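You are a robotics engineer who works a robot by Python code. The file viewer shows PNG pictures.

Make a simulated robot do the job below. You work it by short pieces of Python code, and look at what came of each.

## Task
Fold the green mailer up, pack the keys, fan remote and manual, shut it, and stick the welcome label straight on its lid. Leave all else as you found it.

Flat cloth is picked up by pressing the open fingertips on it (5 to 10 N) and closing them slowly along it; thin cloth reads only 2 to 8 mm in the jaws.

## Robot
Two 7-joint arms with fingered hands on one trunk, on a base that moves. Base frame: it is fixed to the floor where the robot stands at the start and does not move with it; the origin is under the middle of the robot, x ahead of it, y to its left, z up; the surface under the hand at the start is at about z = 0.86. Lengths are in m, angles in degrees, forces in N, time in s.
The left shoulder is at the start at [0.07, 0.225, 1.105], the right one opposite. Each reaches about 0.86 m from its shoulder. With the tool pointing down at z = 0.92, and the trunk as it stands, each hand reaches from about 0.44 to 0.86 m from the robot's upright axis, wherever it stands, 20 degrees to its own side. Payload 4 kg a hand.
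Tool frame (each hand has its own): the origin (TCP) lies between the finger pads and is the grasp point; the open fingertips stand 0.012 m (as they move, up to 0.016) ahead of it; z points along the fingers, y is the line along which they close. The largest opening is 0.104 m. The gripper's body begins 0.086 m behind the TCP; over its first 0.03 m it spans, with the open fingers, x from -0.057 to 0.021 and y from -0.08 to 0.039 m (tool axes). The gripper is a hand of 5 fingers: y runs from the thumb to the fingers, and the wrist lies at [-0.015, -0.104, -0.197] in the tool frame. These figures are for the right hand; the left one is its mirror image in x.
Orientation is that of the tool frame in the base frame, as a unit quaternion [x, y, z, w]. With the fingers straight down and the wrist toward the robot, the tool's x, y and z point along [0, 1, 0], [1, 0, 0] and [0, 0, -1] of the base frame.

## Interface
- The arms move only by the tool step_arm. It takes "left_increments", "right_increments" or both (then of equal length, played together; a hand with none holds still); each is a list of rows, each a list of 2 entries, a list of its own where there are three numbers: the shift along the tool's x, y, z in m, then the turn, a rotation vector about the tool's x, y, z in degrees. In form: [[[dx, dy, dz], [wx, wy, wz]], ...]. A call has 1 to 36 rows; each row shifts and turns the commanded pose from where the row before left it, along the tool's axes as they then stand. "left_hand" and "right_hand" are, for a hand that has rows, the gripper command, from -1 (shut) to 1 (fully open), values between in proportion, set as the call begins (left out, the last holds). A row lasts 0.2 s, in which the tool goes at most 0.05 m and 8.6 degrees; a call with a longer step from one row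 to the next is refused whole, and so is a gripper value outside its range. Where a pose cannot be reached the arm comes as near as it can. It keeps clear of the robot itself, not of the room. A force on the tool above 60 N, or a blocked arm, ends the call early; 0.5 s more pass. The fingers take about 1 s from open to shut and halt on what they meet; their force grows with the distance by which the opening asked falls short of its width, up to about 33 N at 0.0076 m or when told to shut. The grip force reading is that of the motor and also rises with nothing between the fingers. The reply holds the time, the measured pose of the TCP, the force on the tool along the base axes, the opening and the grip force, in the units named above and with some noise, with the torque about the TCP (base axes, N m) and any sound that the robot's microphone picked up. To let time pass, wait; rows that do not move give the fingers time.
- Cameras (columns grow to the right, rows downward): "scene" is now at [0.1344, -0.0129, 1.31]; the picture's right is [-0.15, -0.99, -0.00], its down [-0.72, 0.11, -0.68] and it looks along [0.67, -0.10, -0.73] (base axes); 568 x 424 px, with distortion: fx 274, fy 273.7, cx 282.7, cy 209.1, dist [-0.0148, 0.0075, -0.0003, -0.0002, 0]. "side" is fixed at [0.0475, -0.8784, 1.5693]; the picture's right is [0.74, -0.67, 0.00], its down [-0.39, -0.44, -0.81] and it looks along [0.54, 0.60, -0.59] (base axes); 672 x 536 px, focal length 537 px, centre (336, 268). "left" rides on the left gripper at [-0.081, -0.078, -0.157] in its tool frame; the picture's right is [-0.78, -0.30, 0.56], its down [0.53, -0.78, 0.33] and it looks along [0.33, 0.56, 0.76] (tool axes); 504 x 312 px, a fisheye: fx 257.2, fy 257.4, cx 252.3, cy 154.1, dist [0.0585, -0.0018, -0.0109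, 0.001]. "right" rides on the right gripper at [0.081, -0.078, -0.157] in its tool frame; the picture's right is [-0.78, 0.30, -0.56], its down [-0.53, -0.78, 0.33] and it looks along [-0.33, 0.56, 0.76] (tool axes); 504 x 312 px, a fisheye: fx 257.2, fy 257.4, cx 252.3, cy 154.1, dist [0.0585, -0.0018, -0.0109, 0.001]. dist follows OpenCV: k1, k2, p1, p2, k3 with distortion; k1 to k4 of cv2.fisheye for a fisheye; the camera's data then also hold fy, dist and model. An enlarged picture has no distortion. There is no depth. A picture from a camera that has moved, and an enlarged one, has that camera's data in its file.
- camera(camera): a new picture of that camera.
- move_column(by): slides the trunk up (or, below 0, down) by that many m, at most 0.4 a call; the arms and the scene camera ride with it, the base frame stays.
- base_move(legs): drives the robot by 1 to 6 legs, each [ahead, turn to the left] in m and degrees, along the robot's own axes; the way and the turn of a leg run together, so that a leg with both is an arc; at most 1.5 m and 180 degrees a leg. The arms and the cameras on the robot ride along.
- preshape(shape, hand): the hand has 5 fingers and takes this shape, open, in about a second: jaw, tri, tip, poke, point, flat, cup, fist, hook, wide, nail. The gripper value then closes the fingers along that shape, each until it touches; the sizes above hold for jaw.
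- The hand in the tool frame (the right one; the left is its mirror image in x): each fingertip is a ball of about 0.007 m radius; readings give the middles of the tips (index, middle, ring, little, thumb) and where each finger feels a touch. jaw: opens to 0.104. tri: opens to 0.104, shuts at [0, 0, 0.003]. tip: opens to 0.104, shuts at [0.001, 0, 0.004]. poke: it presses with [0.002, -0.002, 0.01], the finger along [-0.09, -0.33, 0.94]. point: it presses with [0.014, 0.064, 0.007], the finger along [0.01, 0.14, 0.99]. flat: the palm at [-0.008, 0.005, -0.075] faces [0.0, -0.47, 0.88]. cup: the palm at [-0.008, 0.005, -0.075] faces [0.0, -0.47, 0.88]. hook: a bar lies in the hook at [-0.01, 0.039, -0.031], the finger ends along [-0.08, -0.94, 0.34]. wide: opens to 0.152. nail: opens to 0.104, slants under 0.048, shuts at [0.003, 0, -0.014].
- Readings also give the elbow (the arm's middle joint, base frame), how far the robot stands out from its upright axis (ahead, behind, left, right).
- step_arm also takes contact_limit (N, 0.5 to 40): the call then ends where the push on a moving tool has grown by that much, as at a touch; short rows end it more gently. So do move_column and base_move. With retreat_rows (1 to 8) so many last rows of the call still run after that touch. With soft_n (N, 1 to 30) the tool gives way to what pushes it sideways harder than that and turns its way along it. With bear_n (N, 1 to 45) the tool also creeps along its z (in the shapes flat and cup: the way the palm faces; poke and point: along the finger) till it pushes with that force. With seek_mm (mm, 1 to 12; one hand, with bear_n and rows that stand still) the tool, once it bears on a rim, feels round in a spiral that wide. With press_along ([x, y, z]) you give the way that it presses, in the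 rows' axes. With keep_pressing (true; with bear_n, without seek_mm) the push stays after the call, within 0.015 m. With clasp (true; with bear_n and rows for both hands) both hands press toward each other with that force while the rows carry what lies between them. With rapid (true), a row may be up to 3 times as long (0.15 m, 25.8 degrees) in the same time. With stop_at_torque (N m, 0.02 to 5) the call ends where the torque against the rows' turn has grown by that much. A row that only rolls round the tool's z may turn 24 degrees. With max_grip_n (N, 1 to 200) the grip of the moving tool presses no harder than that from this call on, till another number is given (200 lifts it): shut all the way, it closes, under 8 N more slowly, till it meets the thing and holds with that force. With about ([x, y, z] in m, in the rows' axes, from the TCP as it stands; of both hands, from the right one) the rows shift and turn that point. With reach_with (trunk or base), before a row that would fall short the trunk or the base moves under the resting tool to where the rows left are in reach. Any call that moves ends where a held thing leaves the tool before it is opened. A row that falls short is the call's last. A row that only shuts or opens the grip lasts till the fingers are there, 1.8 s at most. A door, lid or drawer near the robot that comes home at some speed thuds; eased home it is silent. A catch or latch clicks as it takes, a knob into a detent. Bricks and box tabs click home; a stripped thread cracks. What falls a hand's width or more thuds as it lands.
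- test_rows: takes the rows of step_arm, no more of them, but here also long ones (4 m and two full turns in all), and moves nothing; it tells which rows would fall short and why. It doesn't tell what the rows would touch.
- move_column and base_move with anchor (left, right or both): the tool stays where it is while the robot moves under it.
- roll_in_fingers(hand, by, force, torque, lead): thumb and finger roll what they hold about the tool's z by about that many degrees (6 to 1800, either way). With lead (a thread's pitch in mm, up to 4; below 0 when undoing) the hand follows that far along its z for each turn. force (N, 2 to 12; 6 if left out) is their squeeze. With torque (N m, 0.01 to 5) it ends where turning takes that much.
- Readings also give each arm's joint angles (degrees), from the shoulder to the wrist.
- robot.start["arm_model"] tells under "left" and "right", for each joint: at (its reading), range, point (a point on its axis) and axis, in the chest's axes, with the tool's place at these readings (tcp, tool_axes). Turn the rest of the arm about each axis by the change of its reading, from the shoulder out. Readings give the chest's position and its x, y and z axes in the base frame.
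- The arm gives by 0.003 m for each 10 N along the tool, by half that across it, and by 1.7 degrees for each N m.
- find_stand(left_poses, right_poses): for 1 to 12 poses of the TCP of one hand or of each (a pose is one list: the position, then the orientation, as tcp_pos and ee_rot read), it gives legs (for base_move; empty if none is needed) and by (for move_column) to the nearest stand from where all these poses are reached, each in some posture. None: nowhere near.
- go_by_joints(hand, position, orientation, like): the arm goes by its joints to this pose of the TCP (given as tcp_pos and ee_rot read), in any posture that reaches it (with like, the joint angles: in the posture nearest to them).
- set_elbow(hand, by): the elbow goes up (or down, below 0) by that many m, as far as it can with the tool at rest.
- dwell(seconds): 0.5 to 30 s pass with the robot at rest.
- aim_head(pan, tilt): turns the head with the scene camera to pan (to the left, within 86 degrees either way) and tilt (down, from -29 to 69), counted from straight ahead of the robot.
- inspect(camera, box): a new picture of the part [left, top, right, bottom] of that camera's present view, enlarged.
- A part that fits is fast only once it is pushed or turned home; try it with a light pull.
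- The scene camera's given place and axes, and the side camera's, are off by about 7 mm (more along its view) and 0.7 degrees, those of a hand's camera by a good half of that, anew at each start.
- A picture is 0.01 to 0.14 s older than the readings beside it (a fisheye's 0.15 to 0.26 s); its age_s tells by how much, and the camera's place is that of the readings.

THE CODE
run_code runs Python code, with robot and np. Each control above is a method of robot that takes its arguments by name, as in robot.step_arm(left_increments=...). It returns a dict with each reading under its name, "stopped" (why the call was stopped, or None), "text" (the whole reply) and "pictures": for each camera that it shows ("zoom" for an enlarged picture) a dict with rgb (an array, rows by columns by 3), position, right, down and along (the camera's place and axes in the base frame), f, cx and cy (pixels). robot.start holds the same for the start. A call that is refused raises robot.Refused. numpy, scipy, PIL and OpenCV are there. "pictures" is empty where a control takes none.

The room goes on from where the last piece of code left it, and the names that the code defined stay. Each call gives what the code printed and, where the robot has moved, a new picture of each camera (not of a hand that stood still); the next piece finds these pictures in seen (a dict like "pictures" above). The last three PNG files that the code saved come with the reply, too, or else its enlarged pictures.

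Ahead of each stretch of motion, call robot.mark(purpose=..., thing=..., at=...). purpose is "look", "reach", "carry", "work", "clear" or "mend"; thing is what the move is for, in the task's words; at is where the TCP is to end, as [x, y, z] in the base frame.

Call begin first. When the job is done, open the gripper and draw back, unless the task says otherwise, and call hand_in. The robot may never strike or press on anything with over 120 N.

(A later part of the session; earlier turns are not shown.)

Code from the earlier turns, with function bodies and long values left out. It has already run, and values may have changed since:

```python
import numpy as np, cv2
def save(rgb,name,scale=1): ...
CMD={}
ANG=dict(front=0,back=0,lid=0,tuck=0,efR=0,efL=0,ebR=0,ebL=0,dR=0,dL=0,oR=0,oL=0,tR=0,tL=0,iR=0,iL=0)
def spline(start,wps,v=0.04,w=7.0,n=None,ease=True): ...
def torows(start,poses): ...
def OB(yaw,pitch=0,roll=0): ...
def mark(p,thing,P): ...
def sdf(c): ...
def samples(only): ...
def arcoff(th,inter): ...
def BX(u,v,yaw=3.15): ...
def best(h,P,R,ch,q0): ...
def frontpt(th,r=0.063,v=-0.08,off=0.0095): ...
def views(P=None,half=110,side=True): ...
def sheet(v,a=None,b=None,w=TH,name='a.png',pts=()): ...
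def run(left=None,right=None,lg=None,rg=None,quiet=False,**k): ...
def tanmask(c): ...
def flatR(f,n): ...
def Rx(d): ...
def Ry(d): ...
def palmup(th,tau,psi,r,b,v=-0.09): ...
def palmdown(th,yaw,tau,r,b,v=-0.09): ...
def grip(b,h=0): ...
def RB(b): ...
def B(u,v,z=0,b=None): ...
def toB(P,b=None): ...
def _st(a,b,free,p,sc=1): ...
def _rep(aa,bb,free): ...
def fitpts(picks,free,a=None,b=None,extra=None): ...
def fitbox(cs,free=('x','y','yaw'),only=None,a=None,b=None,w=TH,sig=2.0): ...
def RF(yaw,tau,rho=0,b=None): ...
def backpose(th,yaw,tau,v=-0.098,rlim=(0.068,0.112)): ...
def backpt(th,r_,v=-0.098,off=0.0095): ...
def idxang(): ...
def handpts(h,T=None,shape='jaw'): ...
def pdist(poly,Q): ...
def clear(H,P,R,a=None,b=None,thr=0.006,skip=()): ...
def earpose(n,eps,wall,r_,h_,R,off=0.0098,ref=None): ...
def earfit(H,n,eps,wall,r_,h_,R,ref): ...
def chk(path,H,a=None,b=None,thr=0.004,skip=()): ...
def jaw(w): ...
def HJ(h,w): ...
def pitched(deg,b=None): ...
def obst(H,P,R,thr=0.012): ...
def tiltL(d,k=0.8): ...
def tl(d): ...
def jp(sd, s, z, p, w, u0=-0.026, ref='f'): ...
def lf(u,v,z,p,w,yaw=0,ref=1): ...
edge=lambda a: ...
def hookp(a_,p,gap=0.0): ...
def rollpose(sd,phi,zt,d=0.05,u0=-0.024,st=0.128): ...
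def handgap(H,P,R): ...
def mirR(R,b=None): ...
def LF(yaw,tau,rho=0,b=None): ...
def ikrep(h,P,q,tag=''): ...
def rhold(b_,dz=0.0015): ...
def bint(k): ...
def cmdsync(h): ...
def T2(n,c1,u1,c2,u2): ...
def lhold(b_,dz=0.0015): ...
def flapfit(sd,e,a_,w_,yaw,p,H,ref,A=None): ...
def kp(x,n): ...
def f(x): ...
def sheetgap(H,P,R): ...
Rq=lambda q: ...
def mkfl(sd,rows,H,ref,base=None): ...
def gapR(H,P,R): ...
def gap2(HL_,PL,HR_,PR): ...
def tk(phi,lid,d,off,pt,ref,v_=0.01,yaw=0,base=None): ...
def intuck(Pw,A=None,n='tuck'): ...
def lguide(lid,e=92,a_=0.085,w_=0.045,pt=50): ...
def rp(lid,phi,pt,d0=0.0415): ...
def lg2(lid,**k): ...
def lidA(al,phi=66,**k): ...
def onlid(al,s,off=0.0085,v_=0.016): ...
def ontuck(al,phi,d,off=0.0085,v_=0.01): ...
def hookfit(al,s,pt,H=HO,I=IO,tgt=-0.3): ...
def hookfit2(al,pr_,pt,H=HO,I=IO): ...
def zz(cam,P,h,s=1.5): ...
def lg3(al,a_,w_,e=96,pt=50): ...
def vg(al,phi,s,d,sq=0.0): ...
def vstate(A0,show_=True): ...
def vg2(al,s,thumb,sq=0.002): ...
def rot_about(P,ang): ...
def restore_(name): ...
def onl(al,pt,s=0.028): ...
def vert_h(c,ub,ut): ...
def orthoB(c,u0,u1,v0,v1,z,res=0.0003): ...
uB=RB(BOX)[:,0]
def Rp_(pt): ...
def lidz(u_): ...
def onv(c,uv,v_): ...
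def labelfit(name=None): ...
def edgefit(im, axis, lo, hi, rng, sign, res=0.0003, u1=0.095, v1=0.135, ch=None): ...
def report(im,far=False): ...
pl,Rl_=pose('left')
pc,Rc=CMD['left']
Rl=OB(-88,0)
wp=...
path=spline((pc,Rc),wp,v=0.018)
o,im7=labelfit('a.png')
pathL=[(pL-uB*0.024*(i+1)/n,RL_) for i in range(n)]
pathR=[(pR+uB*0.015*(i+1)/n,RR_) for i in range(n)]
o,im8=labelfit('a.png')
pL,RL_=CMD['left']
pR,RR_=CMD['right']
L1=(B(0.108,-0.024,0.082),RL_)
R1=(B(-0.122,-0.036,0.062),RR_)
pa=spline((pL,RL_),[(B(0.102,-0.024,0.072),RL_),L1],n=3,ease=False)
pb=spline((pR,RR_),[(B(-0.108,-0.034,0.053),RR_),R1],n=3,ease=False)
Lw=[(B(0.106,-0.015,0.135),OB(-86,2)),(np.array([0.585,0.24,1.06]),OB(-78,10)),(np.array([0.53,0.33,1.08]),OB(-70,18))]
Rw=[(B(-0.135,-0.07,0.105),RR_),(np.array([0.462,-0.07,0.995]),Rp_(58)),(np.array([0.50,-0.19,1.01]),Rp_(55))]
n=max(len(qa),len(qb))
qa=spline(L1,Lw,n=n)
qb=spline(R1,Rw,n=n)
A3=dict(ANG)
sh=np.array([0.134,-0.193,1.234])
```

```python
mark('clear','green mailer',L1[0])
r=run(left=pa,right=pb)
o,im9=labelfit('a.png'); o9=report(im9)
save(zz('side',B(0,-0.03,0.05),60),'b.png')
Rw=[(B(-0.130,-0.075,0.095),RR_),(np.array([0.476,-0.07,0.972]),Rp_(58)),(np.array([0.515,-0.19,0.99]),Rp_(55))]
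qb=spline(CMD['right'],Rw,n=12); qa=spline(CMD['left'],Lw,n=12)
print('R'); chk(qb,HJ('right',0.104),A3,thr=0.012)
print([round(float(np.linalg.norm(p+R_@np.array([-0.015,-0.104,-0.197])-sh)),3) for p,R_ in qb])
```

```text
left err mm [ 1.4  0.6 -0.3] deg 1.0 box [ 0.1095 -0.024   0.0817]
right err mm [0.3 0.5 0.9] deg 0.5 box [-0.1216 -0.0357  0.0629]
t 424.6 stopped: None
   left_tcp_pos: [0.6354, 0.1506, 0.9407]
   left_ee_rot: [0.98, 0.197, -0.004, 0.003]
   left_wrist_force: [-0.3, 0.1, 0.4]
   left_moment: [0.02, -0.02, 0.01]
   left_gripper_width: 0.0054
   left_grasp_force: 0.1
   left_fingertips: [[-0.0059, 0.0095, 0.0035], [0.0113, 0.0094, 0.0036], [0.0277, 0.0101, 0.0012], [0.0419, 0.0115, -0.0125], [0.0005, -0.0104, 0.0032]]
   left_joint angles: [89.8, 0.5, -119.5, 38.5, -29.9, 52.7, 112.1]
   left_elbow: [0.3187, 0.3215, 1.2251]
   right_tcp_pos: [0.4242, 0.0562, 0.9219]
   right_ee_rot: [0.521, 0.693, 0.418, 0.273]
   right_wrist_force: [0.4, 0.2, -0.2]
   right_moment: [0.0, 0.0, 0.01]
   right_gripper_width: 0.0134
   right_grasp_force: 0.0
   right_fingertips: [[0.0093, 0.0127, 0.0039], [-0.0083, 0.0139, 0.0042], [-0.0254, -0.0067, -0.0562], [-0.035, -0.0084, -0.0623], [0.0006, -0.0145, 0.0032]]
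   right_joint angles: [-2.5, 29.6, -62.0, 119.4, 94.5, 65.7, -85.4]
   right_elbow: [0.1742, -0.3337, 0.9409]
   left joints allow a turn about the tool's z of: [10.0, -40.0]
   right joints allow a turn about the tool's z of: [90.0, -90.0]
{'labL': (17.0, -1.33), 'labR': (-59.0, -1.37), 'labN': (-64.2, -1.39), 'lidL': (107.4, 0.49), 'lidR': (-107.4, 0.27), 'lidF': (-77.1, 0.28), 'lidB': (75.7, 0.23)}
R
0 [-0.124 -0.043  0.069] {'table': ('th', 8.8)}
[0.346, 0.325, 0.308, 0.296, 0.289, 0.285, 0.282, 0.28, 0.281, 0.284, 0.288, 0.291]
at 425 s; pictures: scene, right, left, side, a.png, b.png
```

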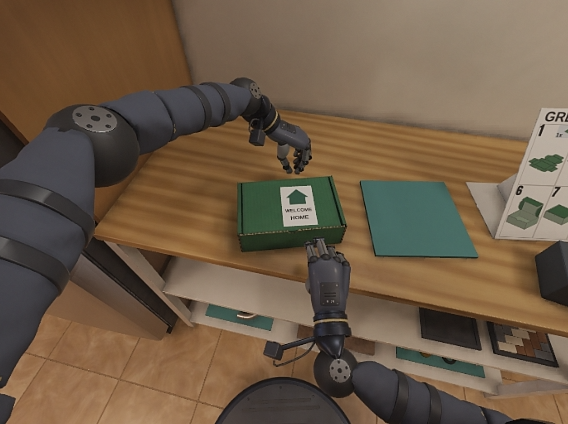

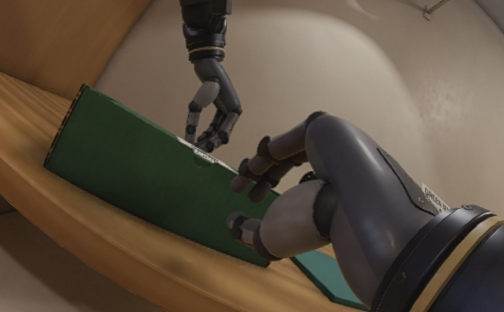

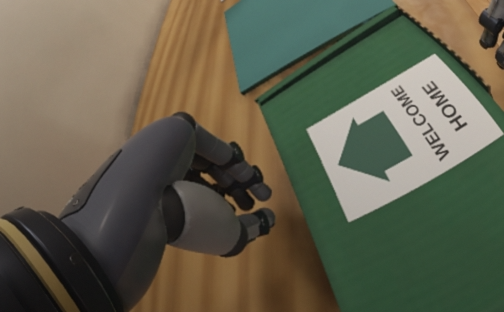

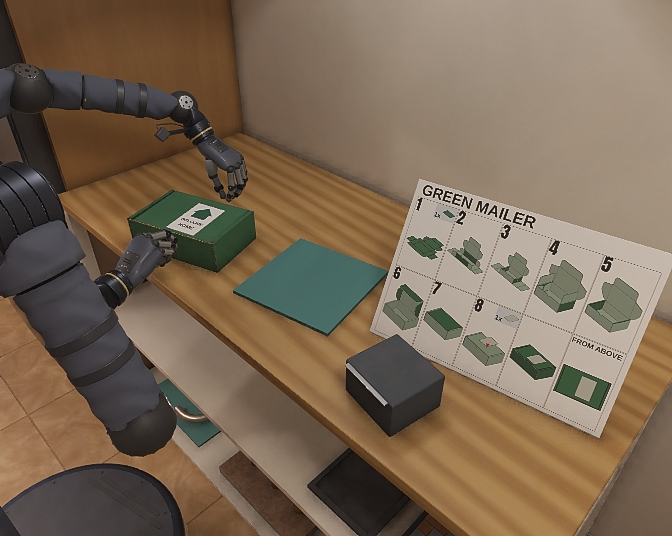

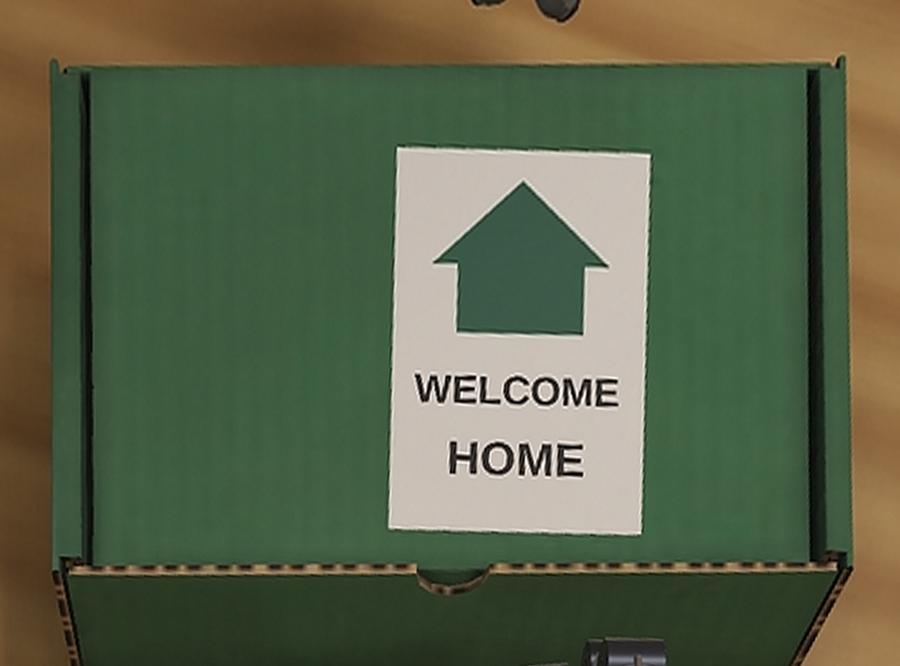

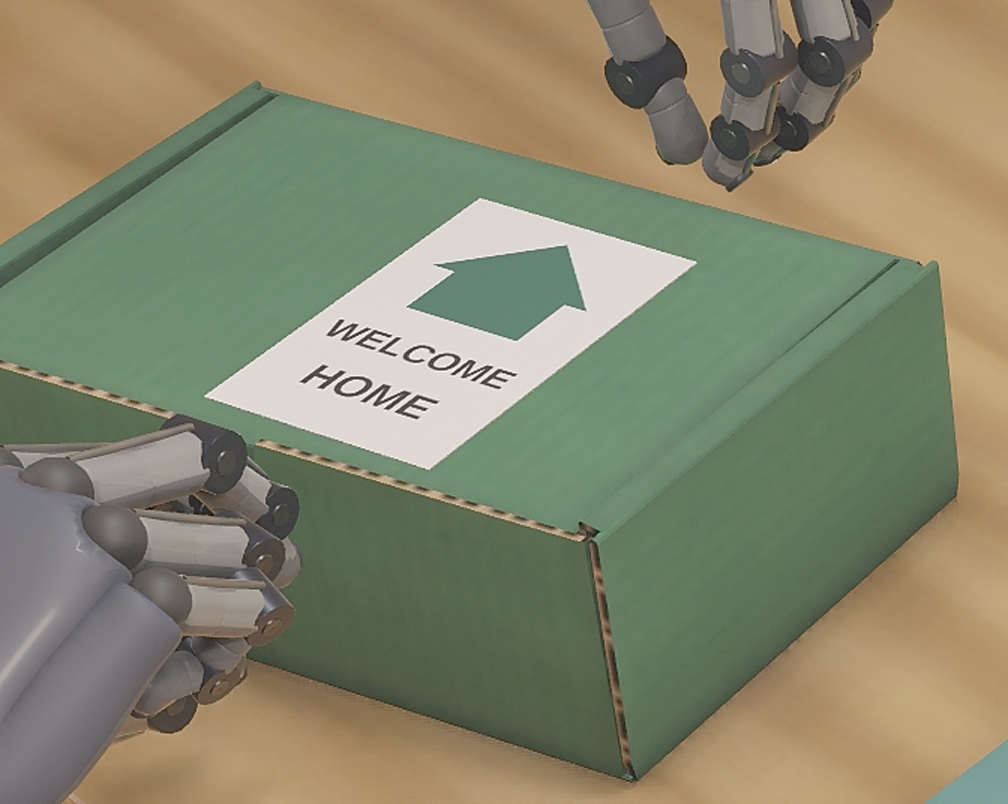

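```python
print(robot.test_rows(left_increments=torows(CMD['left'],qa),right_increments=torows(CMD['right'],qb))['text'][:200])
mark('clear','green mailer',qa[-1][0])
r=run(left=qa,right=qb,lg=1,rg=1)
o,im10=labelfit('a.png'); o10=report(im10)
s0=np.asarray(robot.start['pictures']['side']['rgb']).astype(np.uint8); s1=np.asarray(robot.camera(camera='side')['pictures']['side']['rgb']).astype(np.uint8)
save(np.hstack([s0,s1]),'b.png')
save(zz('side',B(0,0,0.04),72),'c.png')
```

```text
every row is in reach
left fingertips at the last pose, as now bent (base frame): [[0.53, 0.318, 1.078], [0.543, 0.329, 1.079], [0.555, 0.34, 1.082], [0.564, 0.351, 1.095], [0.522, 0.336, 1.074]]
righ
left err mm [-3.7 -1.1  0.3] deg 0.5 box [0.0722 0.1817 0.2213]
right err mm [ 1.1 -0.5 -1.5] deg 0.9 box [-0.125  -0.2989  0.1295]
t 427.5 stopped: None
   left_tcp_pos: [0.5263, 0.3289, 1.0803]
   left_ee_rot: [0.923, 0.349, 0.057, 0.15]
   left_wrist_force: [0.0, 0.0, -0.3]
   left_moment: [0.0, 0.01, 0.02]
   left_gripper_width: 0.0982
   left_grasp_force: 0.0
   left_fingertips: [[-0.0059, 0.0588, 0.003], [0.0109, 0.0591, 0.0042], [0.0275, 0.0606, -0.0002], [0.0427, 0.057, -0.0192], [0.0001, -0.0593, 0.0006]]
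   left_joint angles: [108.9, 49.3, -118.6, 88.5, -29.3, 35.4, 118.6]
   left_elbow: [0.1345, 0.5274, 1.2994]
   right_tcp_pos: [0.5161, -0.1905, 0.9885]
   right_ee_rot: [0.525, 0.713, 0.39, 0.253]
   right_wrist_force: [0.1, -0.3, 0.3]
   right_moment: [-0.01, -0.03, -0.01]
   right_gripper_width: 0.1029
   right_grasp_force: 0.1
   right_fingertips: [[0.0083, 0.0569, 0.0041], [-0.0086, 0.0593, 0.0043], [-0.0254, -0.0067, -0.0562], [-0.035, -0.0084, -0.0623], [-0.0002, -0.061, 0.0009]]
   right_joint angles: [-13.9, 89.1, -43.1, 132.4, 110.8, 67.1, -44.4]
   right_elbow: [0.2432, -0.5018, 1.2136]
   left joints allow a turn about the tool's z of: [320.0, -30.0]
   right joints allow a turn about the tool's z of: [140.0, -160.0]
{'labL': (16.7, -1.31), 'labR': (-59.3, -1.36), 'labN': (-64.2, -1.39), 'lidL': (107.1, 0.46), 'lidR': (-107.7, 0.27), 'lidF': (-77.1, 0.25), 'lidB': (75.6, 0.19)}
at 427 s; pictures: scene, right, left, side, a.png, b.png, c.png
```

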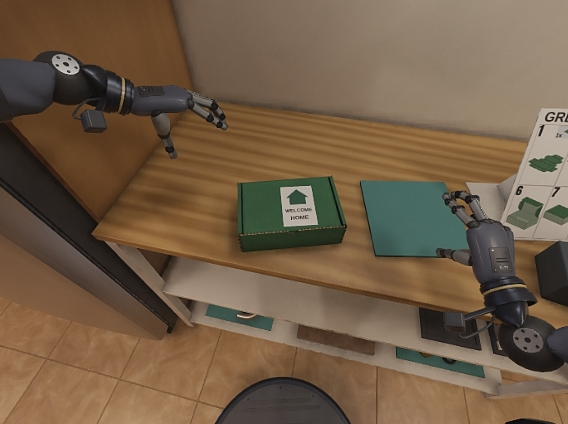

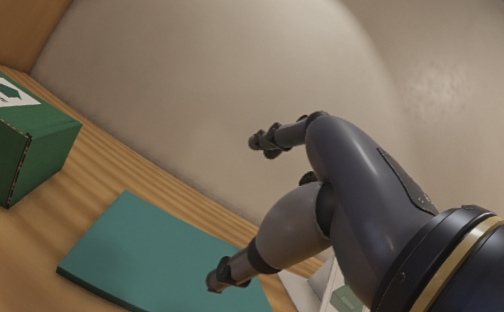

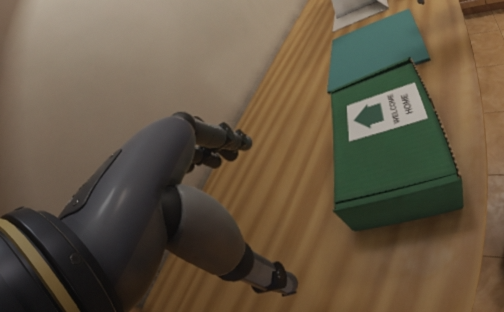

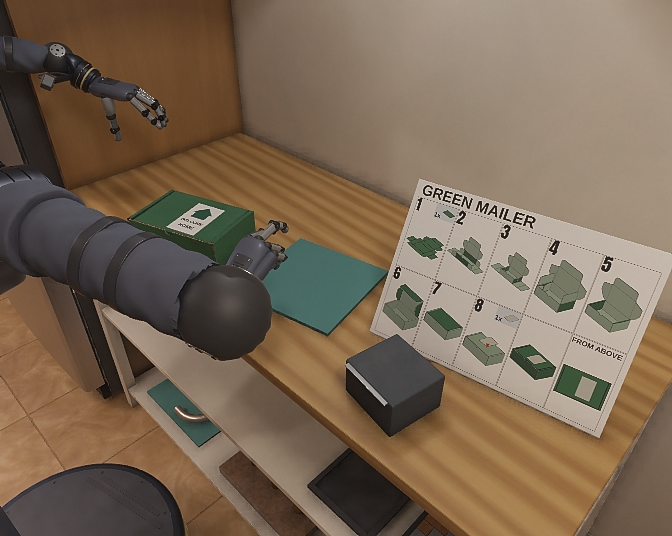

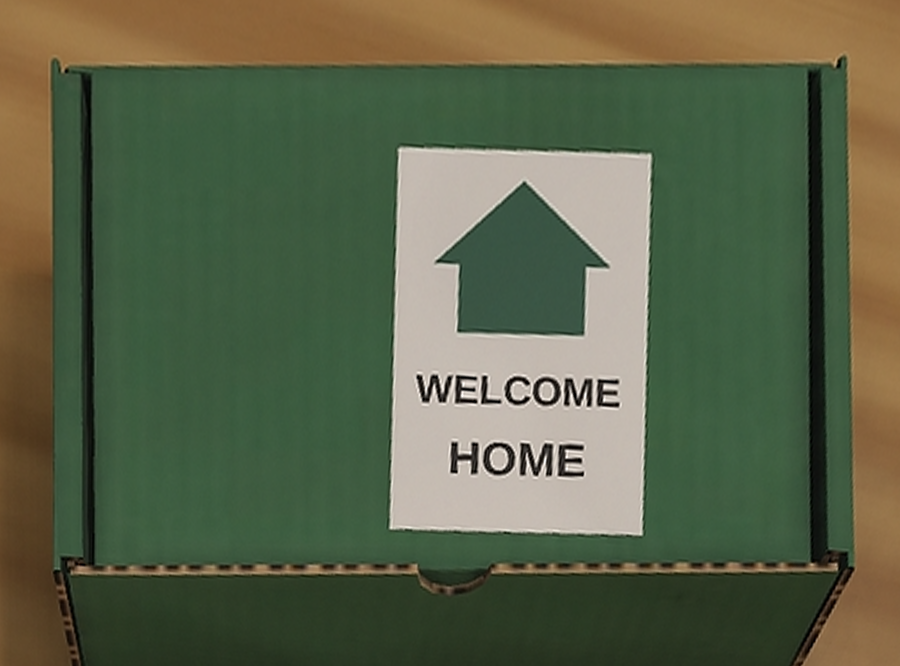

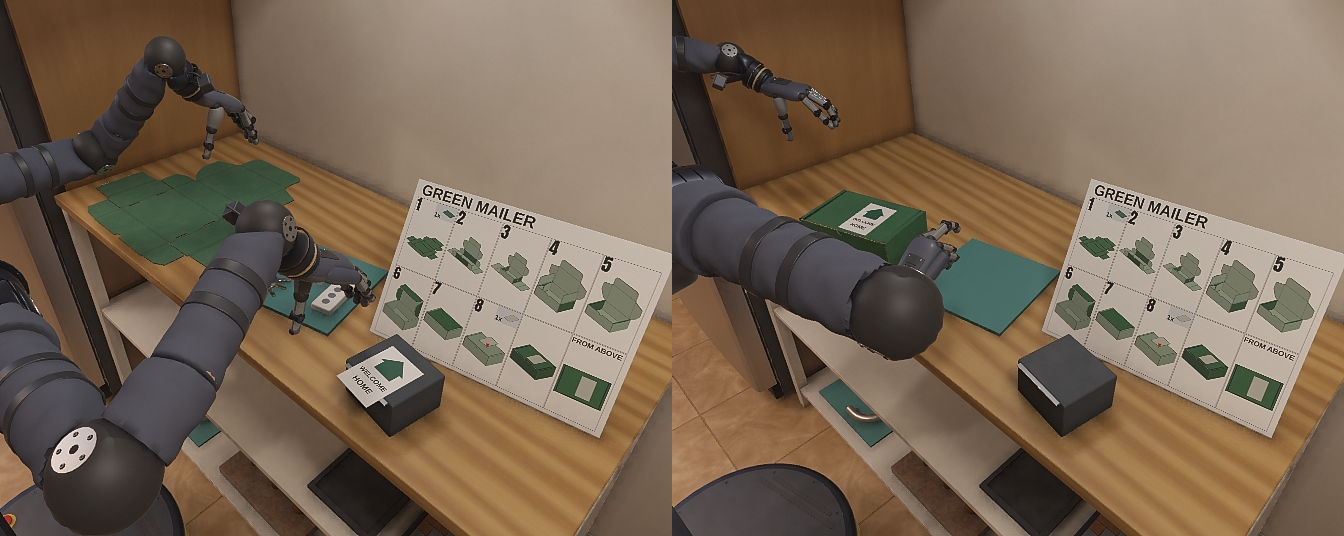

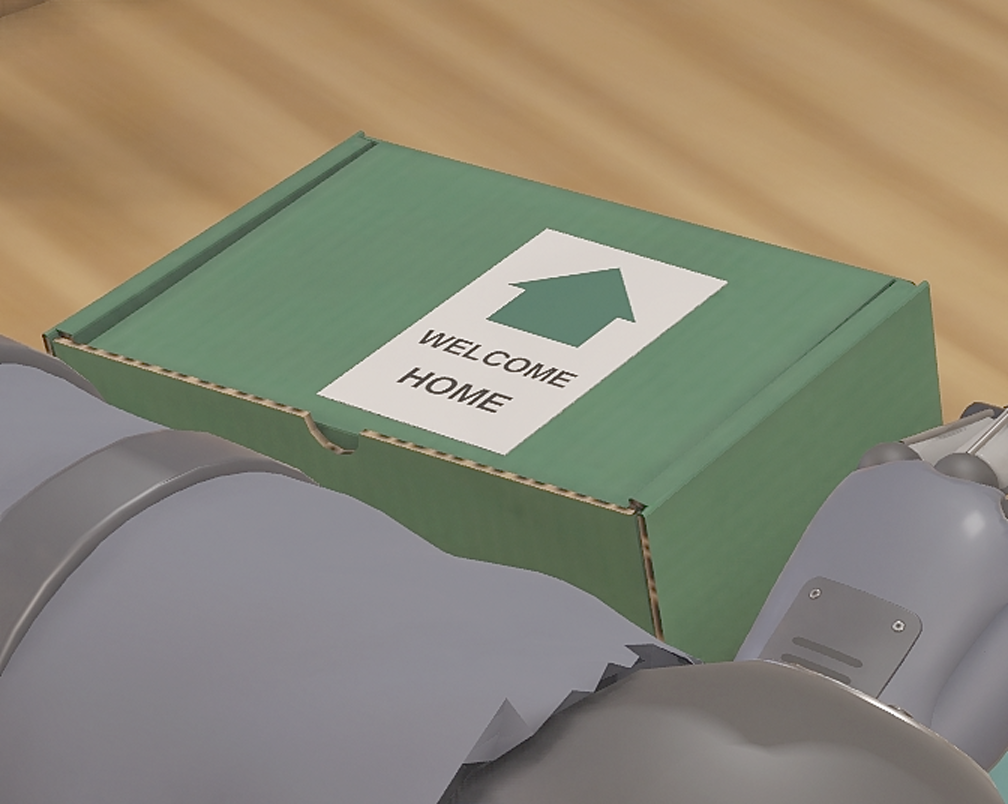

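Request:
hand_in()

```text
Handed in.
```

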